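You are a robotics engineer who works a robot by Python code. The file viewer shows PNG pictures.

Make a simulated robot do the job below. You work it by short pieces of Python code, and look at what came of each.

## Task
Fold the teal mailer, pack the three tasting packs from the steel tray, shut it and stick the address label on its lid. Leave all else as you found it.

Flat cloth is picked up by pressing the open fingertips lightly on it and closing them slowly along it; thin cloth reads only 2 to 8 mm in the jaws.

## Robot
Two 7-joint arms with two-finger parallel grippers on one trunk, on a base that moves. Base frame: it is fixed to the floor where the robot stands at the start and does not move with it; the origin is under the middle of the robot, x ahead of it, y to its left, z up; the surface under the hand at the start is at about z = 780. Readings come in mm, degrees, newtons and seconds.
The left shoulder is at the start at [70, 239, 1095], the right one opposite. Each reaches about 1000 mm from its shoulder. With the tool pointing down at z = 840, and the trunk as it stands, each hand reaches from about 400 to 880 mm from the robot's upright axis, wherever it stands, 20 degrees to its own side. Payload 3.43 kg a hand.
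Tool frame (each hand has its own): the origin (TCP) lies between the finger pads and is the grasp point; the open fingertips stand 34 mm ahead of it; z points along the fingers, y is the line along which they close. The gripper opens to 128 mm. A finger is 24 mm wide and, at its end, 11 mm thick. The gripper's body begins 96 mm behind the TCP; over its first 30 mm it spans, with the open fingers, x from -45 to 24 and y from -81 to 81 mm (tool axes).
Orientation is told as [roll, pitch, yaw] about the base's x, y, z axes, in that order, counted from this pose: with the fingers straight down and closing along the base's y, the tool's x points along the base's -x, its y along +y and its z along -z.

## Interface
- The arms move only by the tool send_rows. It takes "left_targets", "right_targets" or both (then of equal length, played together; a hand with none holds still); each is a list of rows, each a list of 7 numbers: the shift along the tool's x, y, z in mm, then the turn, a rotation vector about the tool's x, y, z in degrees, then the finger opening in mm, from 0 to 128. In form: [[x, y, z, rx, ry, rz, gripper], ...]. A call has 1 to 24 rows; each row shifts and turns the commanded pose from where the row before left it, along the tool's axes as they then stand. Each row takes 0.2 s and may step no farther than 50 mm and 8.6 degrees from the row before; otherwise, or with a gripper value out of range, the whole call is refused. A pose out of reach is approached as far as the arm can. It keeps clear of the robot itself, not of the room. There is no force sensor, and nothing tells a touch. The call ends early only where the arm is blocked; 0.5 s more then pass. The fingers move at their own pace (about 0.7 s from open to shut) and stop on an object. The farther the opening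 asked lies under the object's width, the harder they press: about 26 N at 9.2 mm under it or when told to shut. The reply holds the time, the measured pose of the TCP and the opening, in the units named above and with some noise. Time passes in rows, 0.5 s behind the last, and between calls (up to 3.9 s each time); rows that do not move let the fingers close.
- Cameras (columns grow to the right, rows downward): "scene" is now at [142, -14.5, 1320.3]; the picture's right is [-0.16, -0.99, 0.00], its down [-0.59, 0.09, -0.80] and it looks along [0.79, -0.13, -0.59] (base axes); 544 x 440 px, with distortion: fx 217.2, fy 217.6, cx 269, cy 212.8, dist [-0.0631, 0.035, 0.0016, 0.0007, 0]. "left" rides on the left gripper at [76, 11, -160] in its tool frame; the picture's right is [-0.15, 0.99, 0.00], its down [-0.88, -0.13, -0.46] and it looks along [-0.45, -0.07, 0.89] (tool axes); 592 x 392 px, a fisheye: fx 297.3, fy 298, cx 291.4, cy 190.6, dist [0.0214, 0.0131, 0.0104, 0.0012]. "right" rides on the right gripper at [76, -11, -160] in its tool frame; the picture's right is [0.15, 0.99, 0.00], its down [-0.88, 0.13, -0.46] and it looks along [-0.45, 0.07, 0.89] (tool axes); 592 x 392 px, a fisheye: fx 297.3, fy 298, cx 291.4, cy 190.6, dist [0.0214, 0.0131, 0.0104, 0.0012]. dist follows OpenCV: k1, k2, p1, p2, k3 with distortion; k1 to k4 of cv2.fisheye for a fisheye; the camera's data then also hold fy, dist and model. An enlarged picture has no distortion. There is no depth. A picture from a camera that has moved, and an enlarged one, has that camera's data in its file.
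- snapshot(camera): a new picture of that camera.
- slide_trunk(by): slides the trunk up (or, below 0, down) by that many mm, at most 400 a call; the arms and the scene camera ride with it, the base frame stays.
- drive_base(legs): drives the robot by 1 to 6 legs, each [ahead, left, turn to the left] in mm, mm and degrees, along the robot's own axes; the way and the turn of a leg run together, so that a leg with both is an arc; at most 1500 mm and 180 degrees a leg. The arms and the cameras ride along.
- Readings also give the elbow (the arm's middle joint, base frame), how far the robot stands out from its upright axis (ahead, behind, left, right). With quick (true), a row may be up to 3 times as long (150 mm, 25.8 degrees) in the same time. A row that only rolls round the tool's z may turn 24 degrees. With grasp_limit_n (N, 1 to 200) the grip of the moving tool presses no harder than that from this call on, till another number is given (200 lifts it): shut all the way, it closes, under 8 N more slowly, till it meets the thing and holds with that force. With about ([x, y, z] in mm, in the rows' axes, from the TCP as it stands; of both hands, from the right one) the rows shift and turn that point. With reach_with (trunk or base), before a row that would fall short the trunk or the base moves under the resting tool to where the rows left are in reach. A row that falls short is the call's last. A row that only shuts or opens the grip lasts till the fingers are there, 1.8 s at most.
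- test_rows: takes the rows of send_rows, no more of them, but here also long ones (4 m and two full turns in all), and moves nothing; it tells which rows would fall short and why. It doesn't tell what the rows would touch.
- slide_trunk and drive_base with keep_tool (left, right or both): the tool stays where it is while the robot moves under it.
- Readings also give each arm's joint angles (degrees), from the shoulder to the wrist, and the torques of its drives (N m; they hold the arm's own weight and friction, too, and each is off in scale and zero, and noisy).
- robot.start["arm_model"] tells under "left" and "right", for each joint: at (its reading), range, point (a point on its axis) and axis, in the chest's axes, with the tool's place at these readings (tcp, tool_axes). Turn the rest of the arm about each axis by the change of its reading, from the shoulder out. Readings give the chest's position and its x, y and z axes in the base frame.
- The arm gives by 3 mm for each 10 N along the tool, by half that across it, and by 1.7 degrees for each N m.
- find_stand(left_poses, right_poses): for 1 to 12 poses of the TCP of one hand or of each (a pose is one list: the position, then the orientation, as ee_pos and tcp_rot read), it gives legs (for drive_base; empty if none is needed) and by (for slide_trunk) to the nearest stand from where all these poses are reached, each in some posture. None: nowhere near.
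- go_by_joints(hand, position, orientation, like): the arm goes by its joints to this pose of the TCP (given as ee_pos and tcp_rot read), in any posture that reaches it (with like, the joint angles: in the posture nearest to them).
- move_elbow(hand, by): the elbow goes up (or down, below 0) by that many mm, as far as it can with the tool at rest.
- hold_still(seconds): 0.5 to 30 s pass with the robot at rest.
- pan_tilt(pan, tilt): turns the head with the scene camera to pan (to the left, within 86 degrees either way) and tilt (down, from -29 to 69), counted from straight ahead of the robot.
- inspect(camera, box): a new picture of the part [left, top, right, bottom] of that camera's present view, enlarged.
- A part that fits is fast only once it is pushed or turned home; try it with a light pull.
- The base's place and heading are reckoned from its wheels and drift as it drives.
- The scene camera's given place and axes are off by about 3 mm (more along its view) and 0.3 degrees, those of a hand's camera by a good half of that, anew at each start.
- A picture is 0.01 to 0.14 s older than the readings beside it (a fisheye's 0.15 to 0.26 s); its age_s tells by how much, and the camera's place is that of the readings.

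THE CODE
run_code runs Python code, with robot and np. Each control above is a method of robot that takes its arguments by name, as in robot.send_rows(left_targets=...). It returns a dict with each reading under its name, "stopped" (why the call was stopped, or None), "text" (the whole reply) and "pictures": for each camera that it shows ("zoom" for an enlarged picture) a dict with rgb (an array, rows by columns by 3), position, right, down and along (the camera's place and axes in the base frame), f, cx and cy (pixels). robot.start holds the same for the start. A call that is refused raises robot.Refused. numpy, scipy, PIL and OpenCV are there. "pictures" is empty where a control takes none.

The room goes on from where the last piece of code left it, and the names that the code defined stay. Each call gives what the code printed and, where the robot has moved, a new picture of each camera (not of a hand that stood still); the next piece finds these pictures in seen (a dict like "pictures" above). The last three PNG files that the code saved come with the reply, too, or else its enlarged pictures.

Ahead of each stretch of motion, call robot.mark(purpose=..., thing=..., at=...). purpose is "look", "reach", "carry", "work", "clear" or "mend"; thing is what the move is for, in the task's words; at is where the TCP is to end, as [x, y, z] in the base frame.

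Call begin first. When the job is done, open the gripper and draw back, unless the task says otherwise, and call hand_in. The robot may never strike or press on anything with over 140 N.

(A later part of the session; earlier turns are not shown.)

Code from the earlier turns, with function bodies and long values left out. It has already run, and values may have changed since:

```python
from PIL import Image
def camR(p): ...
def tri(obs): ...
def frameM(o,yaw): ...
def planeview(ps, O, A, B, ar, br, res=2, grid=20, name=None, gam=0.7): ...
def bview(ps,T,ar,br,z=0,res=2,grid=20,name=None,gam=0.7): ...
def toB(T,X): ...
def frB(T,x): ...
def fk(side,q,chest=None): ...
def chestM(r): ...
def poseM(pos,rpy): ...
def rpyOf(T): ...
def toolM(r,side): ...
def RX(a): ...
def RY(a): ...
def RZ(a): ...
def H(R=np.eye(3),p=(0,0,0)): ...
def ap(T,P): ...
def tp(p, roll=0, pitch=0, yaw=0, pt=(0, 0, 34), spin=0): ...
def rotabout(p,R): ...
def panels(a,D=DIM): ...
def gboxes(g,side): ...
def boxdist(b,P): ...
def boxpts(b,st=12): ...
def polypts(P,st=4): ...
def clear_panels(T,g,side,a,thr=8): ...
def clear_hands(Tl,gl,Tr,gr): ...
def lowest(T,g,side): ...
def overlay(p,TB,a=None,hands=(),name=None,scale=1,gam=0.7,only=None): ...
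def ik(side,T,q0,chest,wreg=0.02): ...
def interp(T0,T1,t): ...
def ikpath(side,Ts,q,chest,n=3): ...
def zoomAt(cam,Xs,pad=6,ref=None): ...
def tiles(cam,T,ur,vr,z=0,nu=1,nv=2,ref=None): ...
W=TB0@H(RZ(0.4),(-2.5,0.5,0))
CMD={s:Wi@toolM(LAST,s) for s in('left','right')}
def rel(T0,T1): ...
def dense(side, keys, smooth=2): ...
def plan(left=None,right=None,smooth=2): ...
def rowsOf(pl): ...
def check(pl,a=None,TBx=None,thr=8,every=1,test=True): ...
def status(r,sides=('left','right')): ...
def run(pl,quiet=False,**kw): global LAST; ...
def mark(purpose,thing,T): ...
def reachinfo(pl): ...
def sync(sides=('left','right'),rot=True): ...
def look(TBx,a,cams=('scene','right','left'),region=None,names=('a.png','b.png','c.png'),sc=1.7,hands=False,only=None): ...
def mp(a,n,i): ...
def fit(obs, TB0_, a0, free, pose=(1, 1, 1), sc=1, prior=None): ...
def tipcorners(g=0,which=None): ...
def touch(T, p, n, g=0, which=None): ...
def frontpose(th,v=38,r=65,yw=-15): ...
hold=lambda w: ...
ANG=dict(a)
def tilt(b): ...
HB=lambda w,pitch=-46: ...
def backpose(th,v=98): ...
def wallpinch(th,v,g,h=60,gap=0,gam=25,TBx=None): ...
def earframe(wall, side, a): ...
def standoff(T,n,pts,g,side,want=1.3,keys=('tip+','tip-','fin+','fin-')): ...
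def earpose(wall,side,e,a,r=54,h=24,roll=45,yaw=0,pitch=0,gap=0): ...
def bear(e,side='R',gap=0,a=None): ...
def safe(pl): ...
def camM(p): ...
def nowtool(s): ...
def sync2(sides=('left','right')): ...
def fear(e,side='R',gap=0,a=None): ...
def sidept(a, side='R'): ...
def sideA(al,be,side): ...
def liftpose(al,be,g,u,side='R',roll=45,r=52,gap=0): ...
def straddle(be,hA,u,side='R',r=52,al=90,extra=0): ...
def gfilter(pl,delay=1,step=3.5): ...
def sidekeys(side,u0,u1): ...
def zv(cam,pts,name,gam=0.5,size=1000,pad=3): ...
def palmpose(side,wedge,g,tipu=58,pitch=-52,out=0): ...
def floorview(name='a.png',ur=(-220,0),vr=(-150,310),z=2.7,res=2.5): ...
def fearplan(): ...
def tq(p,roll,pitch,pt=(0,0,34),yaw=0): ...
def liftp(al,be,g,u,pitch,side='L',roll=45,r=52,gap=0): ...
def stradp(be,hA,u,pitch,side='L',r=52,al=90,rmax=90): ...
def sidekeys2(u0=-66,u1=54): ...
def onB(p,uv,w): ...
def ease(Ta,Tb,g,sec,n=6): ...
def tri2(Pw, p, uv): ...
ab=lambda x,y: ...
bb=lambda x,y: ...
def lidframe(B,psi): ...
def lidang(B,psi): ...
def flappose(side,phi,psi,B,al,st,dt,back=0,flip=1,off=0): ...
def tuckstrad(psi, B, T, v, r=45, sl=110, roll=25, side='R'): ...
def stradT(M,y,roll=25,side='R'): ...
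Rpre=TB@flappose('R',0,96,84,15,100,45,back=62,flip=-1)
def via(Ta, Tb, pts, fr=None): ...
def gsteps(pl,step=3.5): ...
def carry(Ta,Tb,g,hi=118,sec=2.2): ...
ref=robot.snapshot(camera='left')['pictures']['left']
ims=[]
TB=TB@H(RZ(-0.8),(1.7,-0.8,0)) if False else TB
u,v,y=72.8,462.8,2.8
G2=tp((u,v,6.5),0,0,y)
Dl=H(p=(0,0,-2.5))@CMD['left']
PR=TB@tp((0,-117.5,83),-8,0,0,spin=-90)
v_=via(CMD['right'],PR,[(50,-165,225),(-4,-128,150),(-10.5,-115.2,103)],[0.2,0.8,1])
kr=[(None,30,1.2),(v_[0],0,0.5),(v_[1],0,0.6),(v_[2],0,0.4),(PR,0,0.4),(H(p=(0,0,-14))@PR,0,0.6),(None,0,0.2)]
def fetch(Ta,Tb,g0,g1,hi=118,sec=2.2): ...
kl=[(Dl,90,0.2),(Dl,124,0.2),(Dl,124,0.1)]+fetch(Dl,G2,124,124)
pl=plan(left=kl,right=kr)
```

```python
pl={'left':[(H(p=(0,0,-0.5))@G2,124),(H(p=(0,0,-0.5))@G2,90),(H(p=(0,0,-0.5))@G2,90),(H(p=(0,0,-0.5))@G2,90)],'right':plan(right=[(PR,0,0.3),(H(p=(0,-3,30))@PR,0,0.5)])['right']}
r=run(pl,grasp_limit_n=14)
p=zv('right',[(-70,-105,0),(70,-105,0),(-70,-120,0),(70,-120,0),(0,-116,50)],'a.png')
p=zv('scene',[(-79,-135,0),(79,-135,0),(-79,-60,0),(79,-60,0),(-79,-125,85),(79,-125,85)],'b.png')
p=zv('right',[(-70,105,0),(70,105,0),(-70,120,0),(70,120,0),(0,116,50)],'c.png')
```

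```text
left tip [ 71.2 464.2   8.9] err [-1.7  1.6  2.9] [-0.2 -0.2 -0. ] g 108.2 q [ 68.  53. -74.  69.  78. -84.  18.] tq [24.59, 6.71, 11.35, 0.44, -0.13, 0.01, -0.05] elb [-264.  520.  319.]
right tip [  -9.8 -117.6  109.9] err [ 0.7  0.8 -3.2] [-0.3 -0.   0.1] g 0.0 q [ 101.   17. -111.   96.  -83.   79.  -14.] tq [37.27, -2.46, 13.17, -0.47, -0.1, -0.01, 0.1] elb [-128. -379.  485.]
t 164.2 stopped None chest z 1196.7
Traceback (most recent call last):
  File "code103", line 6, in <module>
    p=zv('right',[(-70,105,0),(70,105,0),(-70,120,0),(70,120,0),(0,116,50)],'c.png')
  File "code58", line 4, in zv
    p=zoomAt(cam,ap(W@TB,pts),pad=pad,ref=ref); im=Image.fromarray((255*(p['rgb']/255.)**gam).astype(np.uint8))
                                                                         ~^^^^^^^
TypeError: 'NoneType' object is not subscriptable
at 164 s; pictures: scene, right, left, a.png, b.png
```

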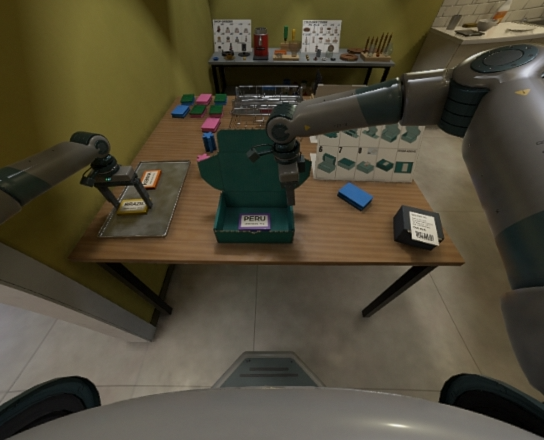

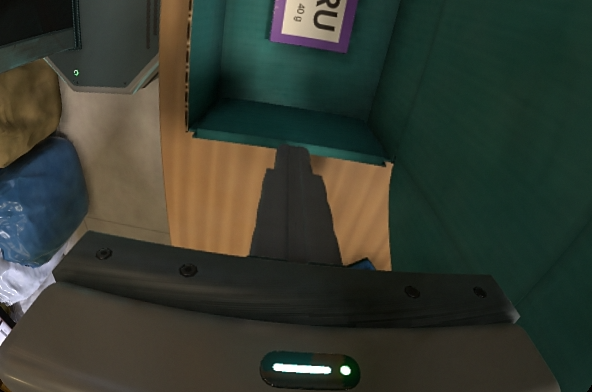

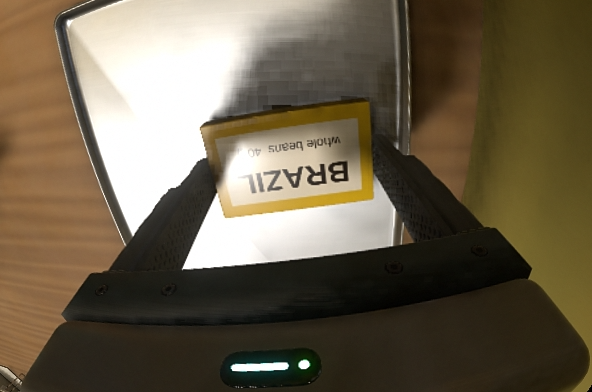

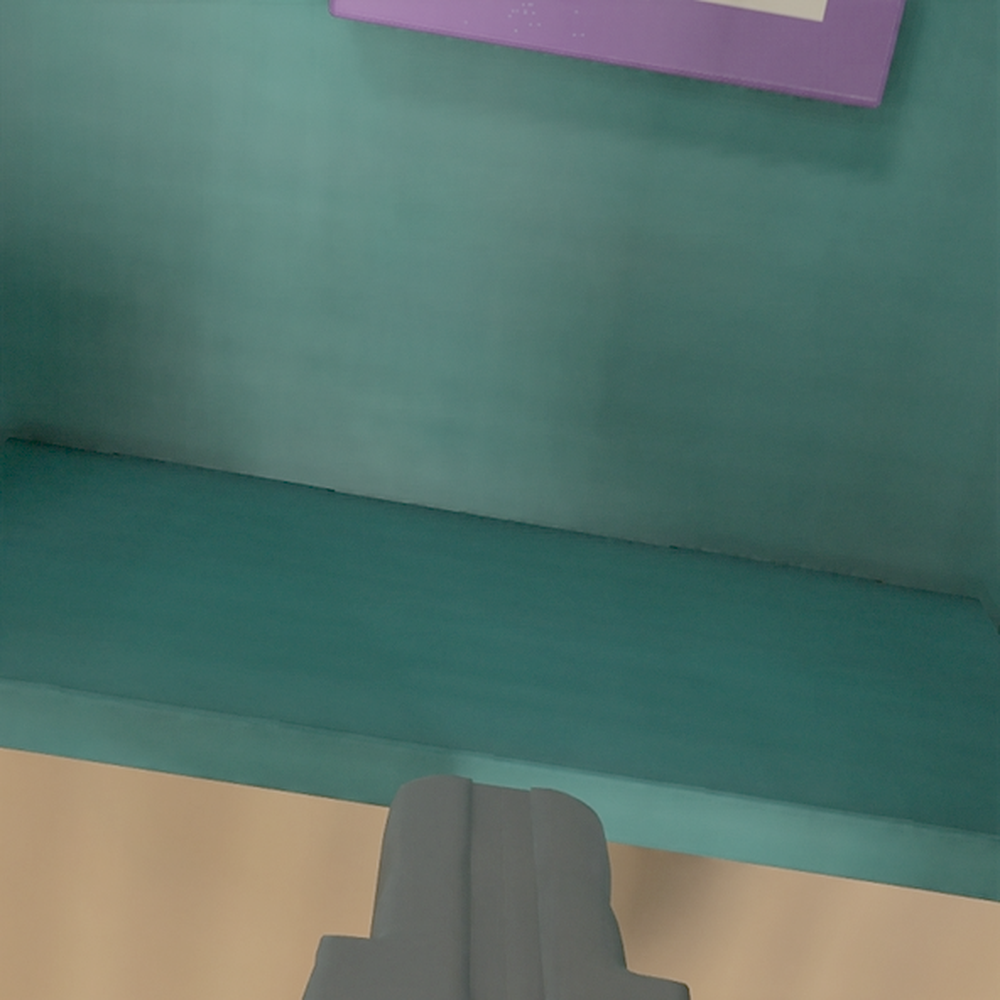

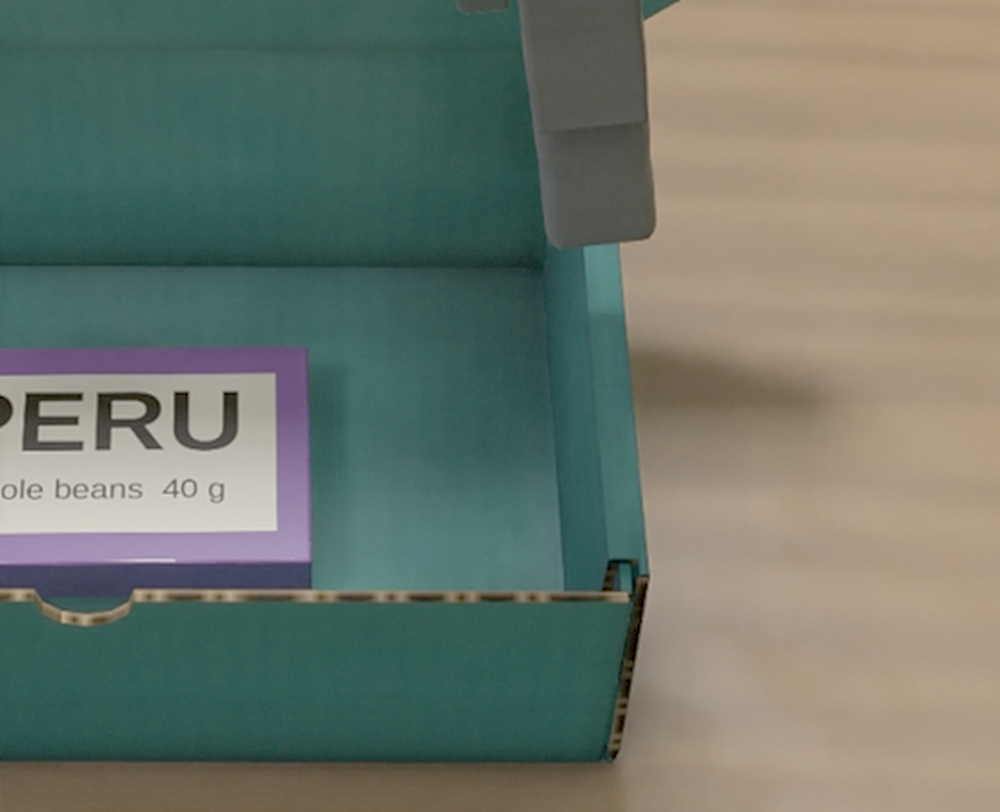

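```python
print((nowtool('left')[:3,3]-CMD['left'][:3,3]).round(1)); sync2(('left',)); print(ap(CMD['left'],(0,0,34)))
zt=ap(CMD['left'],(0,0,34))[2]
D2=TB@tp((9.3,0,zt-3+2.7+14.4-3.3),0,0,0)
v_=via(CMD['right'],Rpre,[(0,-140,165),(45,-168,228)],[0.35,0.8])
pl=plan(left=carry(CMD['left'],D2,90),right=[(v_[0],0,0.5),(v_[1],0,0.6),(Rpre,0,0.6)])
pl['right']=[(T,0 if i<5 else 30) for i,(T,g) in enumerate(pl['right'])]
check(pl,ANG,TB,thr=14)
mark('carry','Brazil tasting pack',D2)
r=run(pl)
print((nowtool('left')[:3,3]-CMD['left'][:3,3]).round(1))
def slots(name):
    ref=robot.snapshot(camera='left')['pictures']['left']; ims=[]
    for t in (1,-1):
        p=zoomAt('left',ap(W@TB,[(-80,t*116,2),(-20,t*116,2),(-50,t*105,2),(-50,t*116,25)]),pad=3,ref=ref)
        ims.append(np.array(bview(p,W@TB,(-82,-15),(t*116-12,t*116+12),2.7,14,0,None,gam=0.5)))
    Image.fromarray(np.concatenate(ims,1)).save(name)
slots('a.png')
p=zv('scene',[(-79,-125,0),(79,125,0),(-79,125,85),(79,-125,85)],'b.png')
```

```text
[-1.5  0.2  2.8]
[ 71.34378929 462.98451954   8.75256077]
left rows 18 max step 44.3 max turn 0.3
right rows 18 max step 26.7 max turn 3.4
hands (99.6, 'body', 'tip-', 14)
every row is in reach
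left tip [-0.5  1.3 21.2] err [ 0.5 -0.8  1.6] [-0.2 -0.3 -0. ] g 108.4 q [ 71.  20. -81.  93.  72. -93.  72.] tq [26.52, -0.59, 10.75, -0.34, -0.15, -0.15, -0.02] elb [-142.  310.  284.]
right tip [  92.4 -169.9  238.2] err [-1.3  2.   0.4] [-0.2 -0.   0. ] g 30.1 q [102.  27. -98.  72. -65.  84. -46.] tq [41.57, -3.86, 13.5, -1.01, 0.31, -0.21, 0.11] elb [-149. -450.  492.]
t 168.8 stopped None chest z 1197.0
[ 1.1 -3.9  1.2]
at 169 s; pictures: scene, right, left, a.png, b.png
```

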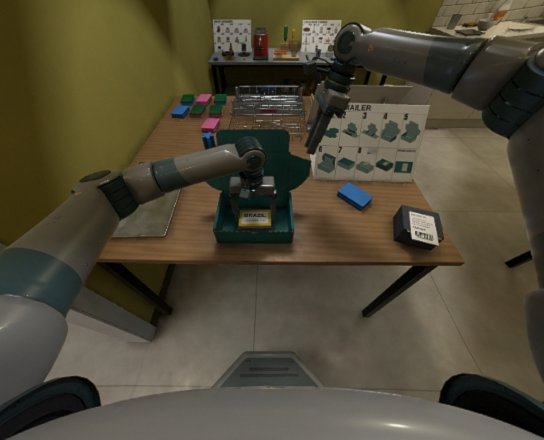

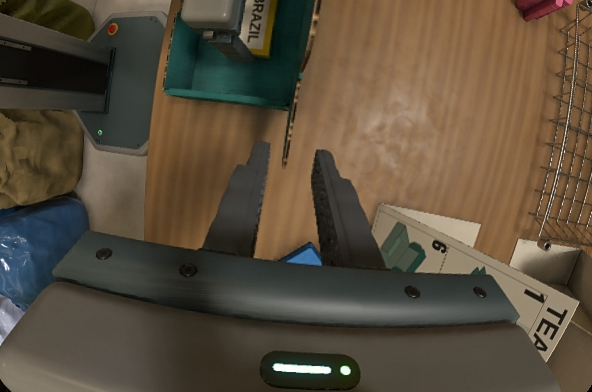

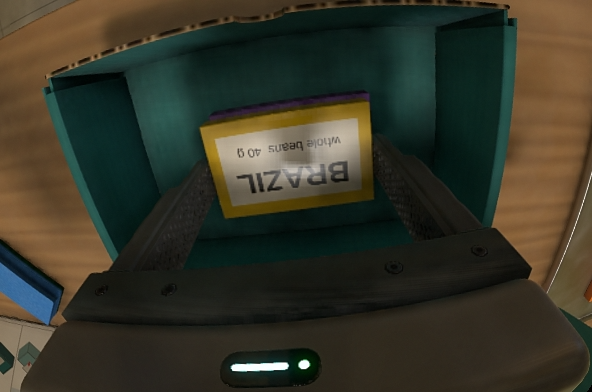

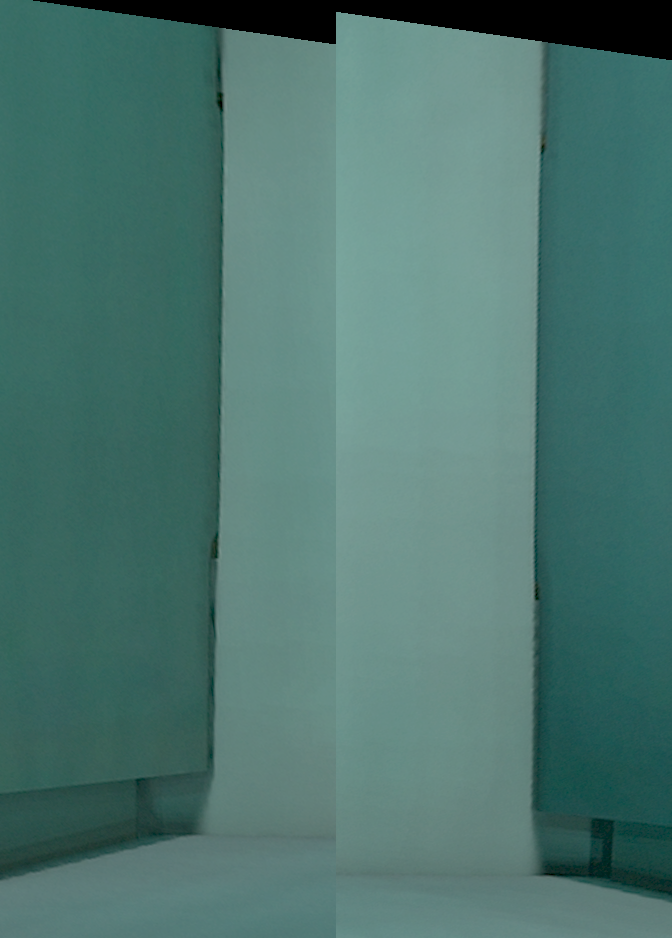

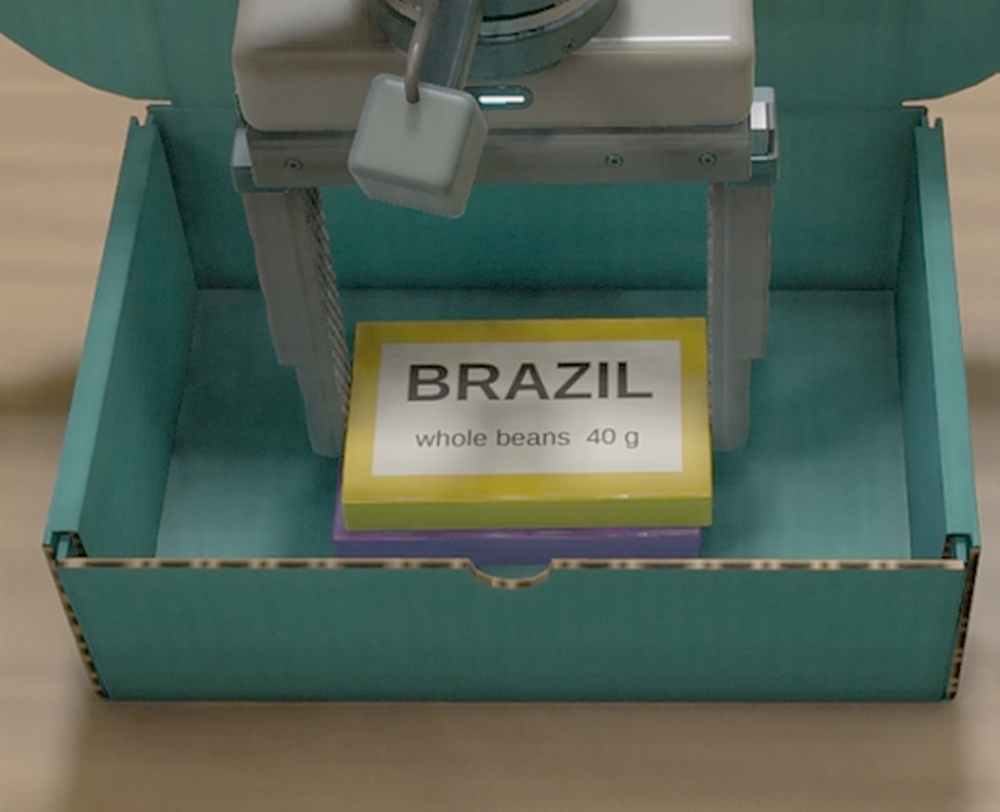

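```python
Dl=CMD['left']; a=ap(Dl,(0,0,34))
u,v,y=226,459.5,4.6
G3=tp((u,v,9.3),0,-20,y); G3up=H(p=(-8,0,42))@G3
P=via(Dl,G3up,[a+(0,0,28),a+(0,3,58),a+(0,20,90),a+(0,100,104),(25,300,122),(130,420,108),(200,454,78)],[0,0,0.02,0.1,0.42,0.78,0.96])
kl=[(Dl,124,0.2),(Dl,124,0.1)]+[(T,g,dt) for T,g,dt in zip(P,[124,124,124,124,100,100,100],[.3,.25,.25,.42,.95,.8,.5])]+[(G3up,100,0.35)]
pl=plan(left=kl); pl['left']=[(T,124 if i<10 else 100) for i,(T,g) in enumerate(pl['left'])]
check(pl,ANG,TB,thr=25); reachinfo(pl)
mark('reach','Kenya tasting pack',G3)
r=run(pl)
PL=zoomAt('left',ap(W,[(150,400,0),(300,400,0),(150,530,0),(300,530,0)]),ref=robot.snapshot(camera='left')['pictures']['left'])
bview(PL,W,(150,300),(400,545),17,5,20,'a.png',gam=0.7)
print((nowtool('left')[:3,3]-CMD['left'][:3,3]).round(1))
```

```text
left rows 21 max step 41.0 max turn 1.8
hands (100.0, 'body', 'tip-', 2)
  left 0 {'base': ('tip+', 18.3)}
every row is in reach
left shoulder-wrist 523.0 716.0
left tip [219.3 461.3  51.6] err [1.1 1.9 0.3] [-0.1 -0.3 -0.1] g 100.2 q [ 72.  44. -69.  55.  70. -69.  14.] tq [28.28, 4.79, 9.43, 0.67, -0.46, 0.46, -0.06] elb [-218.  471.  327.]
right tip [  93.6 -169.7  239. ] err [-0.   2.2  1.2] [-0.2 -0.   0. ] g 30.1 q [102.  27. -98.  72. -65.  85. -46.] tq [41.1, -3.29, 13.57, -0.94, 0.44, -0.21, 0.01] elb [-150. -446.  494.]
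t 173.8 stopped None chest z 1195.6
[ 1.8  0.5 -1.2]
at 174 s; pictures: scene, left, a.png
```

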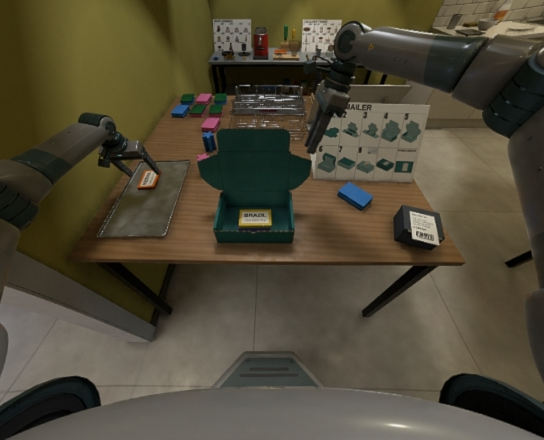

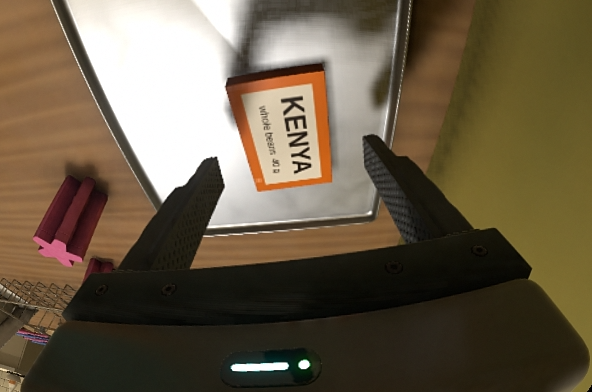

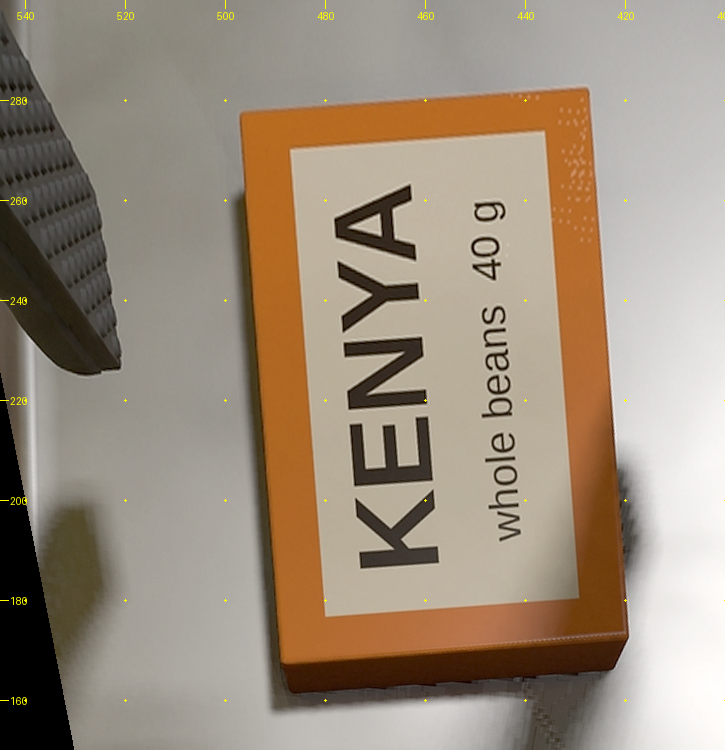

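```python
sync2(('left',))
G3=tp((231.5,458.7,9.3),0,-20,4.2)
pl=plan(left=[(H(p=(-2,0,14))@G3,100,0.35),(G3,100,0.25)]); pl['left']+=[(G3,100),(G3,50)]
r=run(pl,grasp_limit_n=14)
assert 64<r['left_grip_width']<73
zt=ap(nowtool('left'),(0,0,34))[2]; print(zt)
D3=TB@tp((6,-8,zt-3+2.7+28.6-2.2),0,-20,-90); b=ap(D3,(0,0,34))
P=via(G3,D3,[(230,458,42),(200,450,92),(110,400,122),(30,290,128),(-3,140,128),b+(0,22,80),b+(0,3,45),b+(0,0,12)],[0,0.1,0.36,0.66,0.92,1,1,1])
pl=plan(left=[(T,50,dt) for T,dt in zip(P,[.3,.42,.7,.8,.8,.62,.3,.3])]+[(D3,50,0.3)])
check(pl,ANG,TB,thr=25); assert safe(pl)
mark('carry','Kenya tasting pack',D3)
r=run(pl)
print((nowtool('left')[:3,3]-CMD['left'][:3,3]).round(1))
p=zv('scene',[(-79,-125,0),(79,125,0),(-79,125,85),(79,-125,85)],'b.png')
```

```text
left tip [229.6 458.3  10.9] err [-2.  -0.4  1.6] [ 0.  -0.2 -0.3] g 68.7 q [ 70.  40. -71.  47.  71. -64.  10.] tq [30.49, 5.64, 8.78, 0.24, -0.4, 0.16, -0.09] elb [-205.  451.  308.]
right tip [  93.8 -169.9  238.9] err [0.1 2.  1.1] [-0.2 -0.   0. ] g 30.1 q [102.  27. -98.  72. -65.  84. -46.] tq [41.47, -3.48, 13.25, -0.86, 0.34, -0.27, 0.04] elb [-150. -446.  494.]
t 176.9 stopped None chest z 1196.1
11.373323666197749
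left rows 23 max step 39.5 max turn 7.0
hands (164.3, 'body', 'tip-', 20)
  left 20 {'lid': ('body', 24.4)}
  left 21 {'lid': ('body', 22.8)}
  left 22 {'lid': ('body', 22.0)}
every row is in reach
every row is in reach
left tip [-7.  -5.5 45.6] err [-2.6  0.6  8. ] [-0.6 -0.2 -0.1] g 68.2 q [ 69.  31. -77. 100.  80. -76. -24.] tq [21.83, 3.27, 5.91, 0.05, -0.99, -0.54, -0.16] elb [-172.  387.  282.]
right tip [  93.1 -170.9  237.4] err [-0.6  0.9 -0.4] [-0.2 -0.   0. ] g 30.1 q [102.  27. -98.  71. -65.  85. -46.] tq [40.61, -3.57, 13.12, -0.92, 0.36, -0.12, -0.01] elb [-155. -448.  491.]
t 182.1 stopped None chest z 1192.1
[-4.7 -2.1  7.4]
at 182 s; pictures: scene, left, b.png
```

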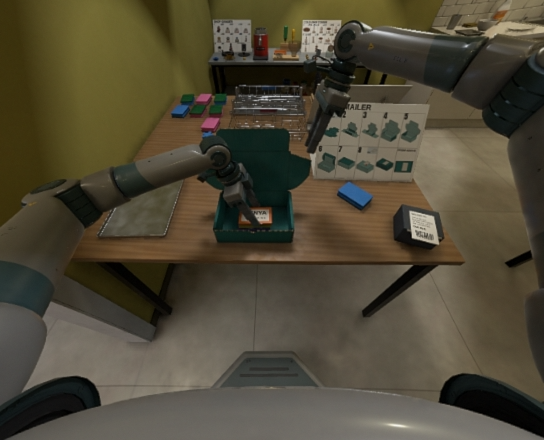

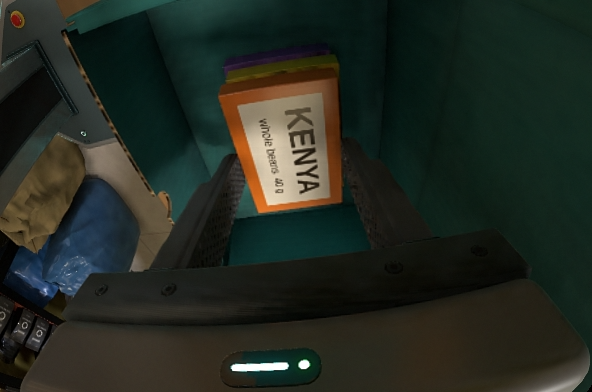

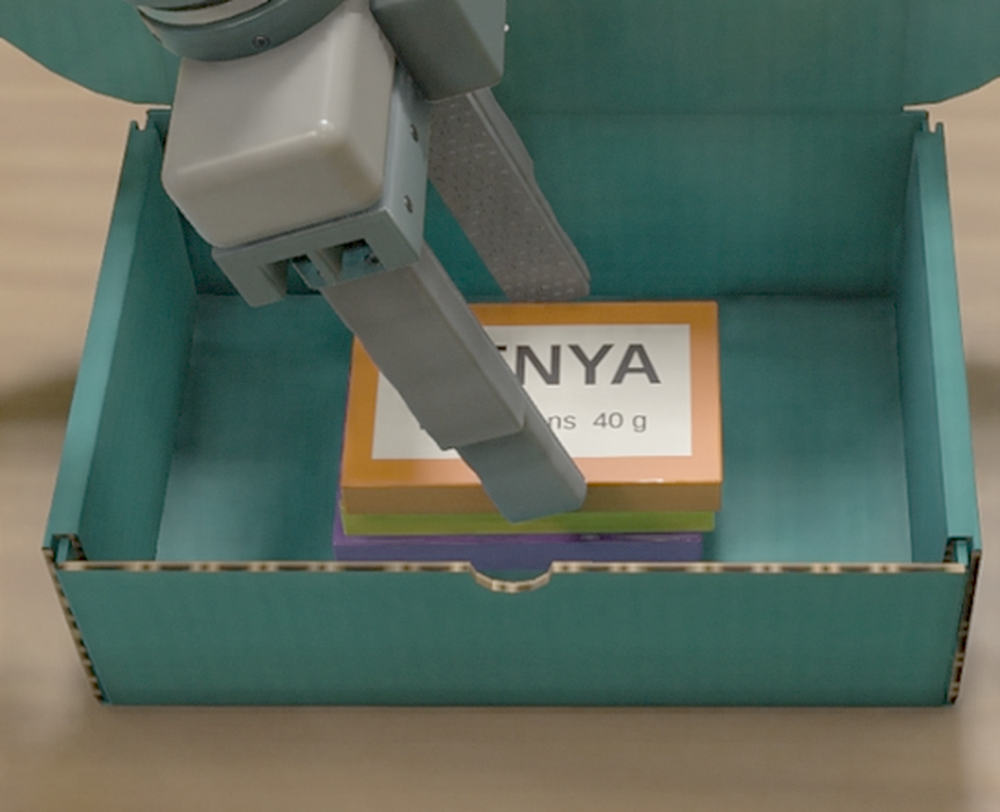

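```python
Dl=CMD['left']; a=ap(Dl,(0,0,34))
Lpre=TB@flappose('L',3,96,84,50,72,40,back=68); b=ap(Lpre,(0,0,34)); print(b)
P=via(Dl,Lpre,[a+(0,8,30),a+(0,25,70),(0,90,135),(18,175,172),(52,208,190)],[0,0.08,0.4,0.75,0.95])
kl=[(H(p=(0,0,3))@Dl,90,0.2)]+[(T,g,dt) for T,g,dt in zip(P,[90,90,30,30,30],[.35,.3,.5,.55,.35])]+[(Lpre,30,0.4)]
pl=plan(left=kl); pl['left']=[(T,90 if i<5 else 30) for i,(T,g) in enumerate(pl['left'])]
check(pl,ANG,TB,thr=20); assert safe(pl)
mark('reach','left dust flap of the mailer',TB@flappose('L',3,96,84,50,72,40))
r=run(pl,grasp_limit_n=200)
print((nowtool('left')[:3,3]-CMD['left'][:3,3]).round(1))
REGB=[(u,v,w) for u in(-95,115) for v in(-190,190) for w in (0,310)]
o=look(TB,ANG,('scene','left','right'),REGB,('a.png','b.png','c.png'))
```

```text
[ 84.25489332 207.26481459 194.45218911]
left rows 14 max step 33.6 max turn 3.7
hands (169.9, 'body', 'tip-', 0)
  left 0 {'B': ('fin+', 19.6), 'lid': ('fin+', 19.6)}
  left 11 {'DL': ('tip+', 15.3)}
  left 12 {'DL': ('tip+', 16.4)}
every row is in reach
every row is in reach
left tip [ 81.7 208.4 196.9] err [-2.5  1.2  2.4] [-0.3 -0.2 -0.3] g 30.0 q [ 68.  48. -57.  73. 118. -84. -63.] tq [27.31, 4.97, 11.34, 1.19, 0.23, 0.2, -0.2] elb [-240.  494.  315.]
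right tip [  94.  -168.5  237.7] err [ 0.3  3.4 -0.1] [-0.2 -0.   0. ] g 30.1 q [102.  27. -98.  72. -65.  85. -46.] tq [41.79, -3.02, 13.56, -0.49, 0.38, -0.22, 0.13] elb [-153. -448.  490.]
t 185.3 stopped None chest z 1194.3
[-3.1 -0.4  1.4]
at 185 s; pictures: scene, left, a.png, b.png, c.png
```

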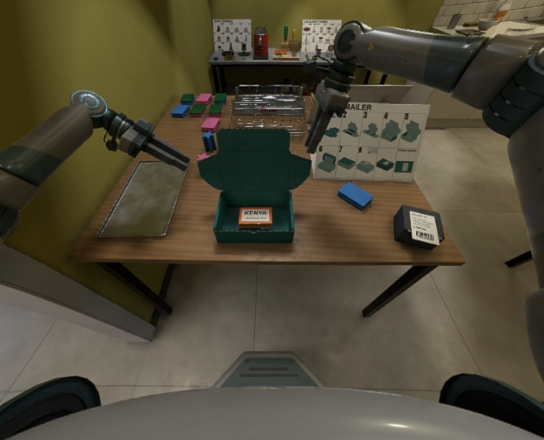

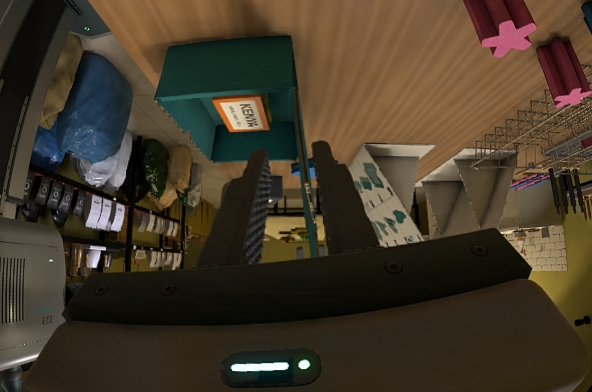

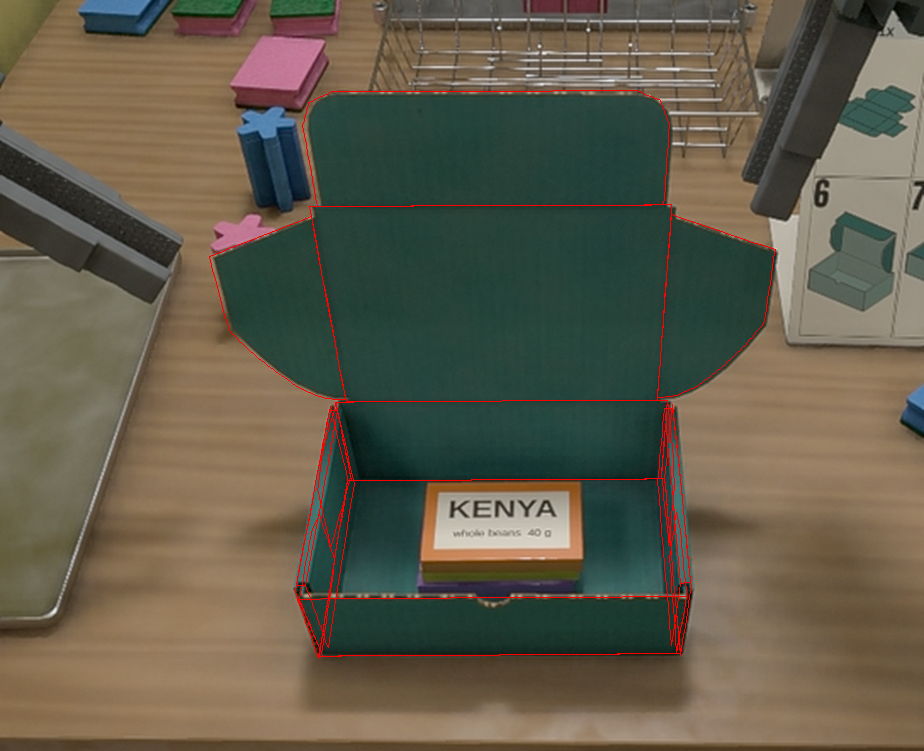

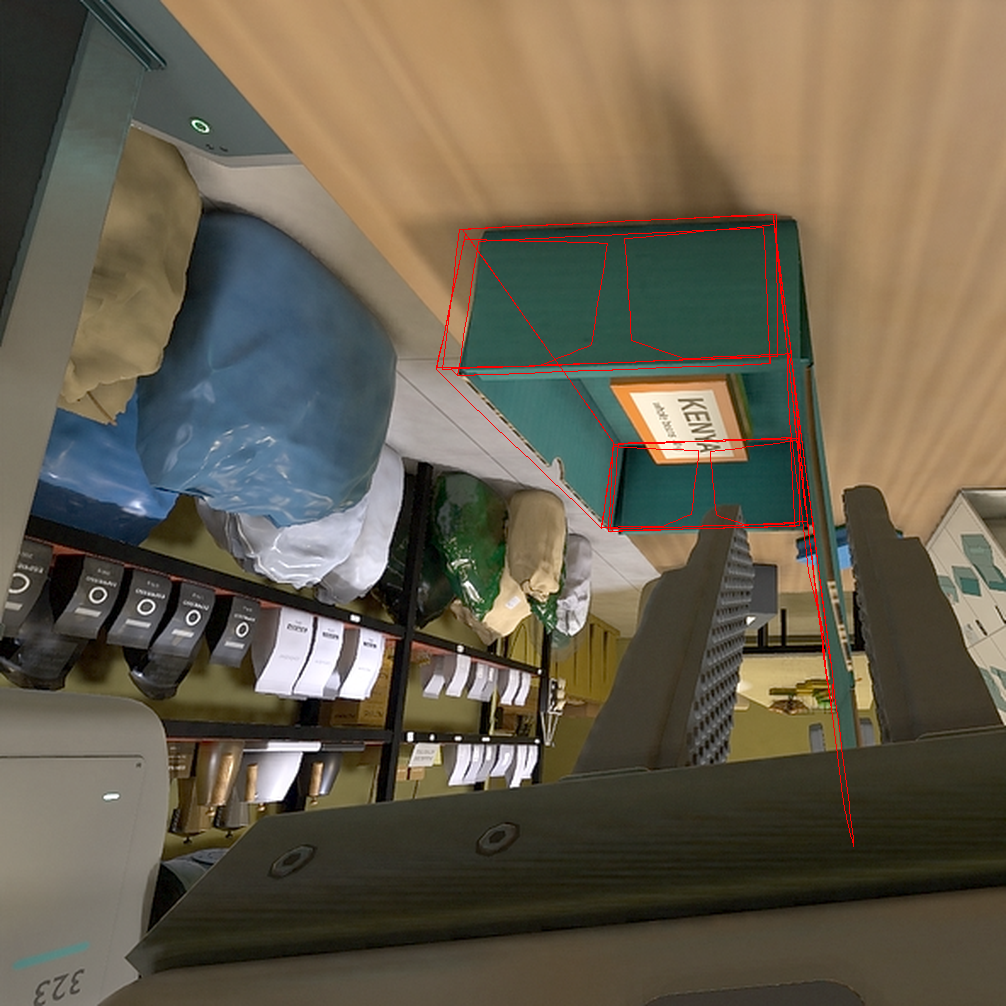

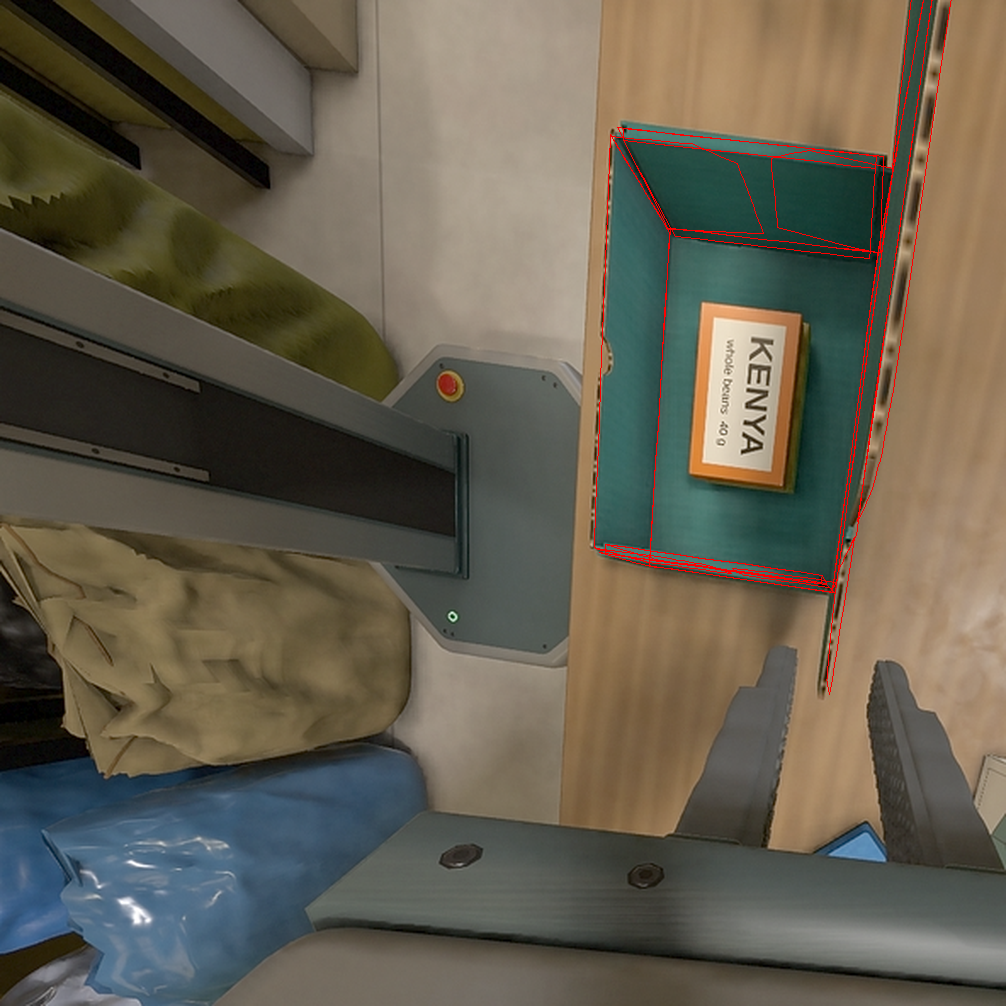

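```python
print((nowtool('left')[:3,3]-CMD['left'][:3,3]).round(1),(nowtool('right')[:3,3]-CMD['right'][:3,3]).round(1))
o=look(TB,ANG,('left',),[(u,v,w) for u in(-95,115) for v in(-120,190) for w in (0,230)],('a.png',))
o.update(look(TB,ANG,('right',),[(u,v,w) for u in(60,115) for v in(-190,-60) for w in (70,230)],('b.png',)))
o['left2']=look(TB,ANG,('left',),[(u,v,w) for u in(70,115) for v in(110,190) for w in (70,230)],('c.png',))['left']
```

```text
[-3.1 -0.4  1.4] [-1.1  2.1  1.7]
at 185 s; pictures: a.png, b.png, c.png
```

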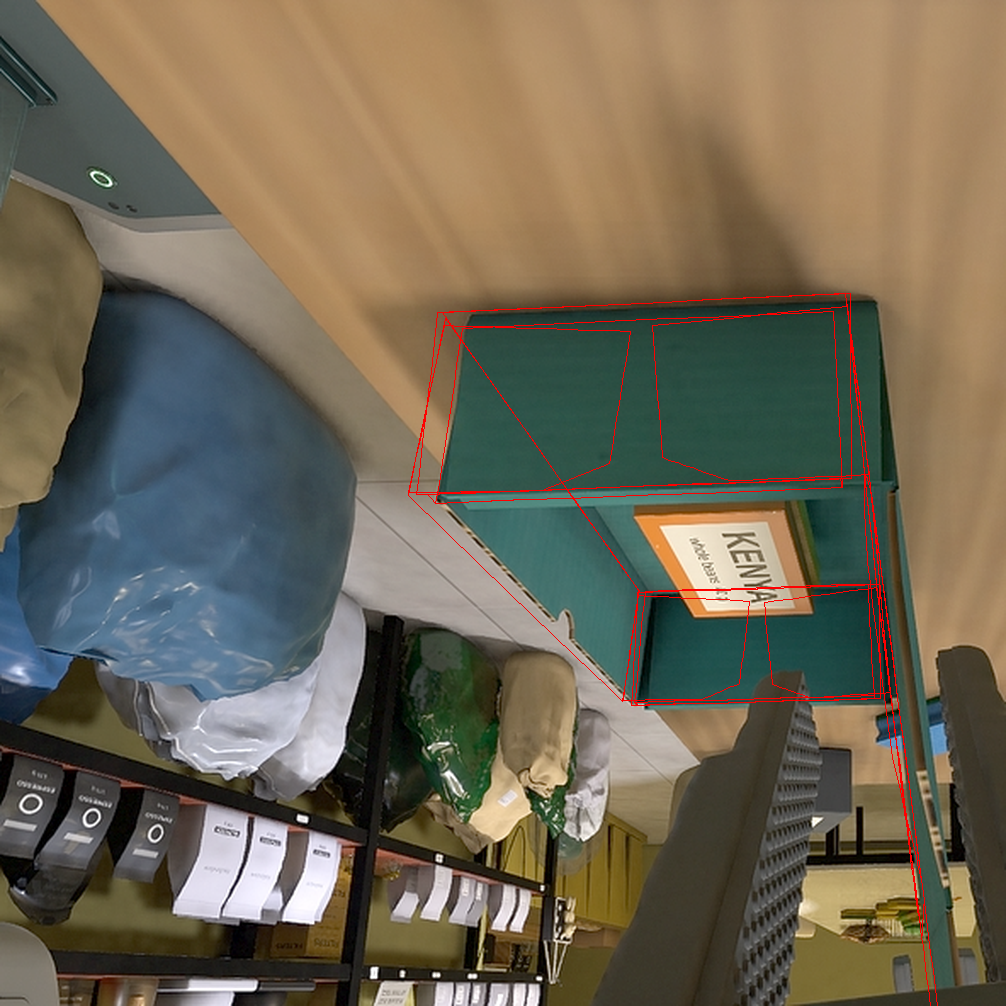

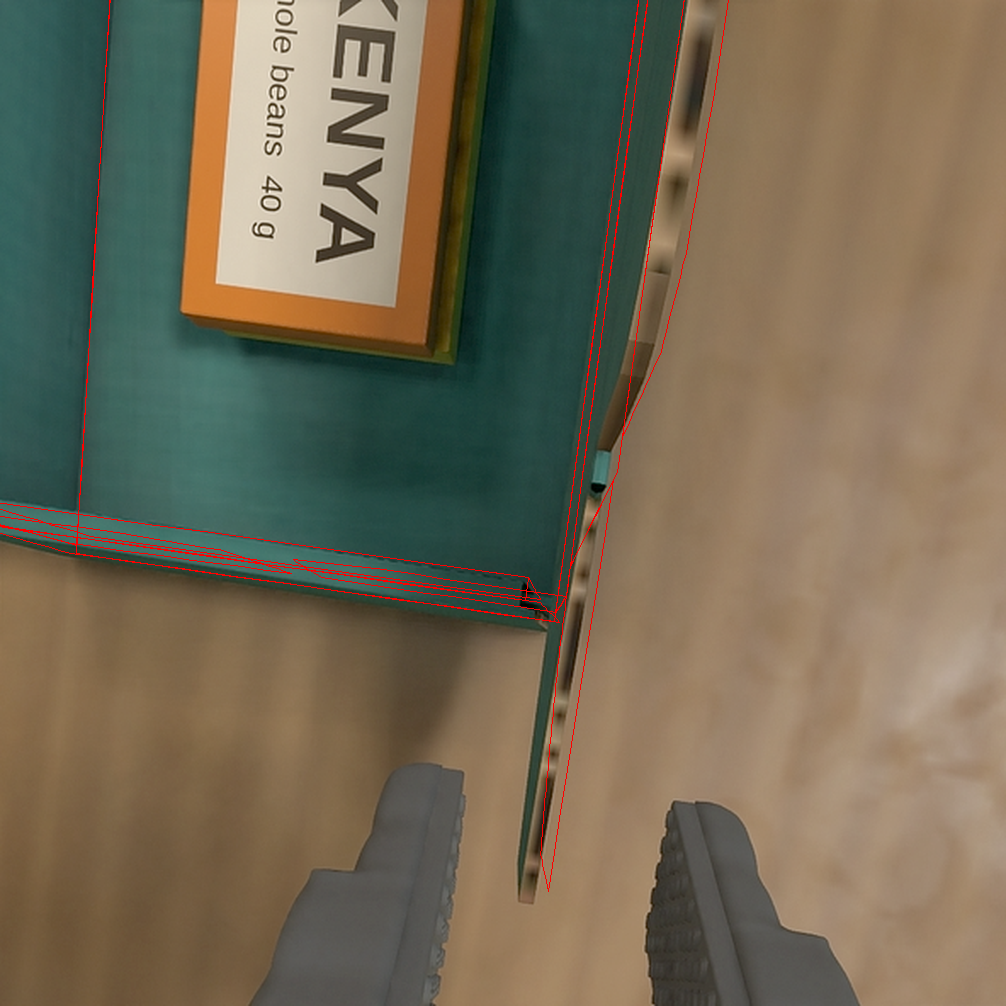

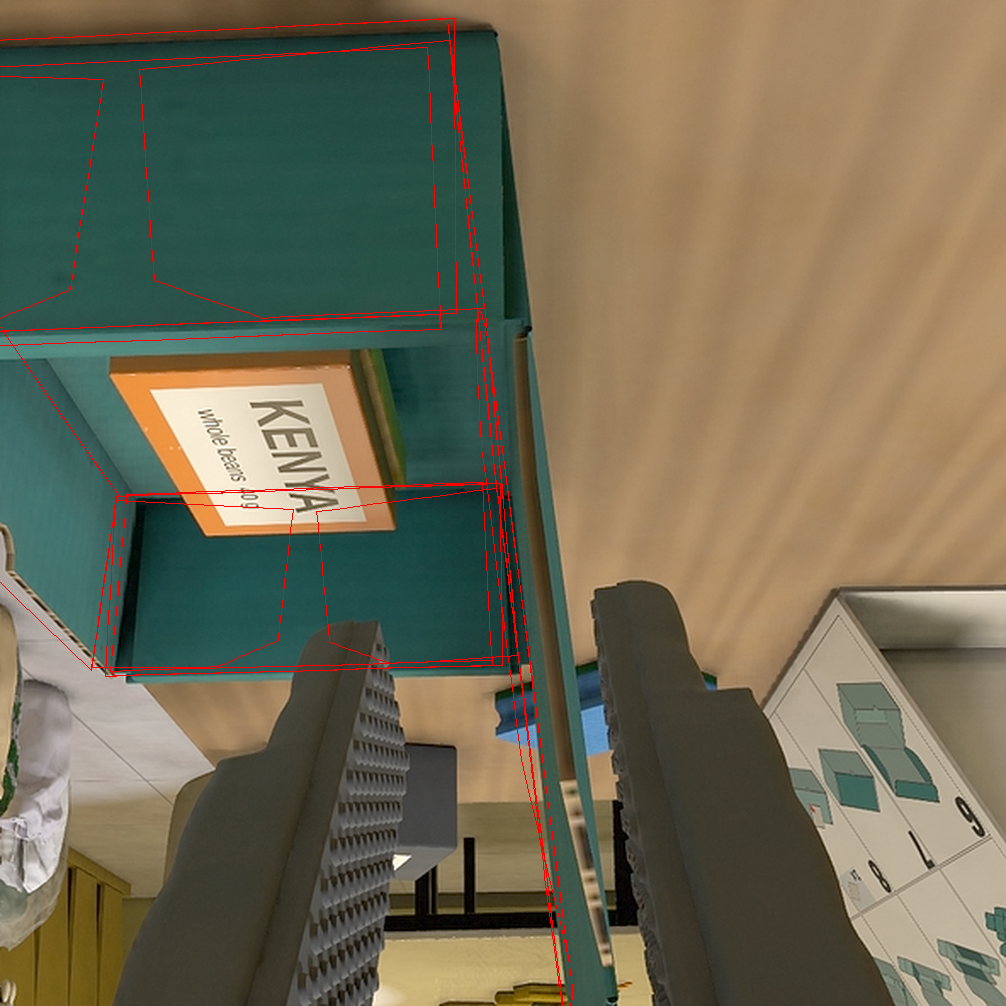

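```python
print(o['left'].get('age_s'),[k for k in o['left']])
LAST=robot.hold_still(seconds=0.5); status(LAST)
print((nowtool('left')[:3,3]-CMD['left'][:3,3]).round(1),(nowtool('right')[:3,3]-CMD['right'][:3,3]).round(1))
o=look(TB,ANG,('left',),[(u,v,w) for u in(70,115) for v in(110,190) for w in (70,230)],('a.png',))
o.update(look(TB,ANG,('scene',),[(u,v,w) for u in(70,115) for v in(110,290) for w in (150,260)],('b.png',),hands=True))
```

```text
0.242 ['position', 'right', 'down', 'along', 'f', 'cx', 'cy', 'age_s', 'rgb']
left tip [ 81.7 208.4 197.1] err [-2.7  1.1  2.6] [-0.1 -0.4 -0.1] g 30.0 q [ 68.  48. -57.  73. 118. -84. -63.] tq [25.57, 5.79, 11.25, 2.41, 0.44, 0.33, -0.12] elb [-240.  494.  315.]
right tip [  93.8 -168.5  238. ] err [0.1 3.4 0.2] [-0.2 -0.   0. ] g 30.1 q [102.  27. -98.  72. -65.  85. -46.] tq [40.47, -3.77, 13.35, -1.22, 0.32, -0.25, 0.1] elb [-153. -448.  490.]
t 185.8 stopped None chest z 1194.3
[-4.1 -0.7  1.6] [-1.3  2.1  2. ]
at 186 s; pictures: scene, a.png, b.png
```

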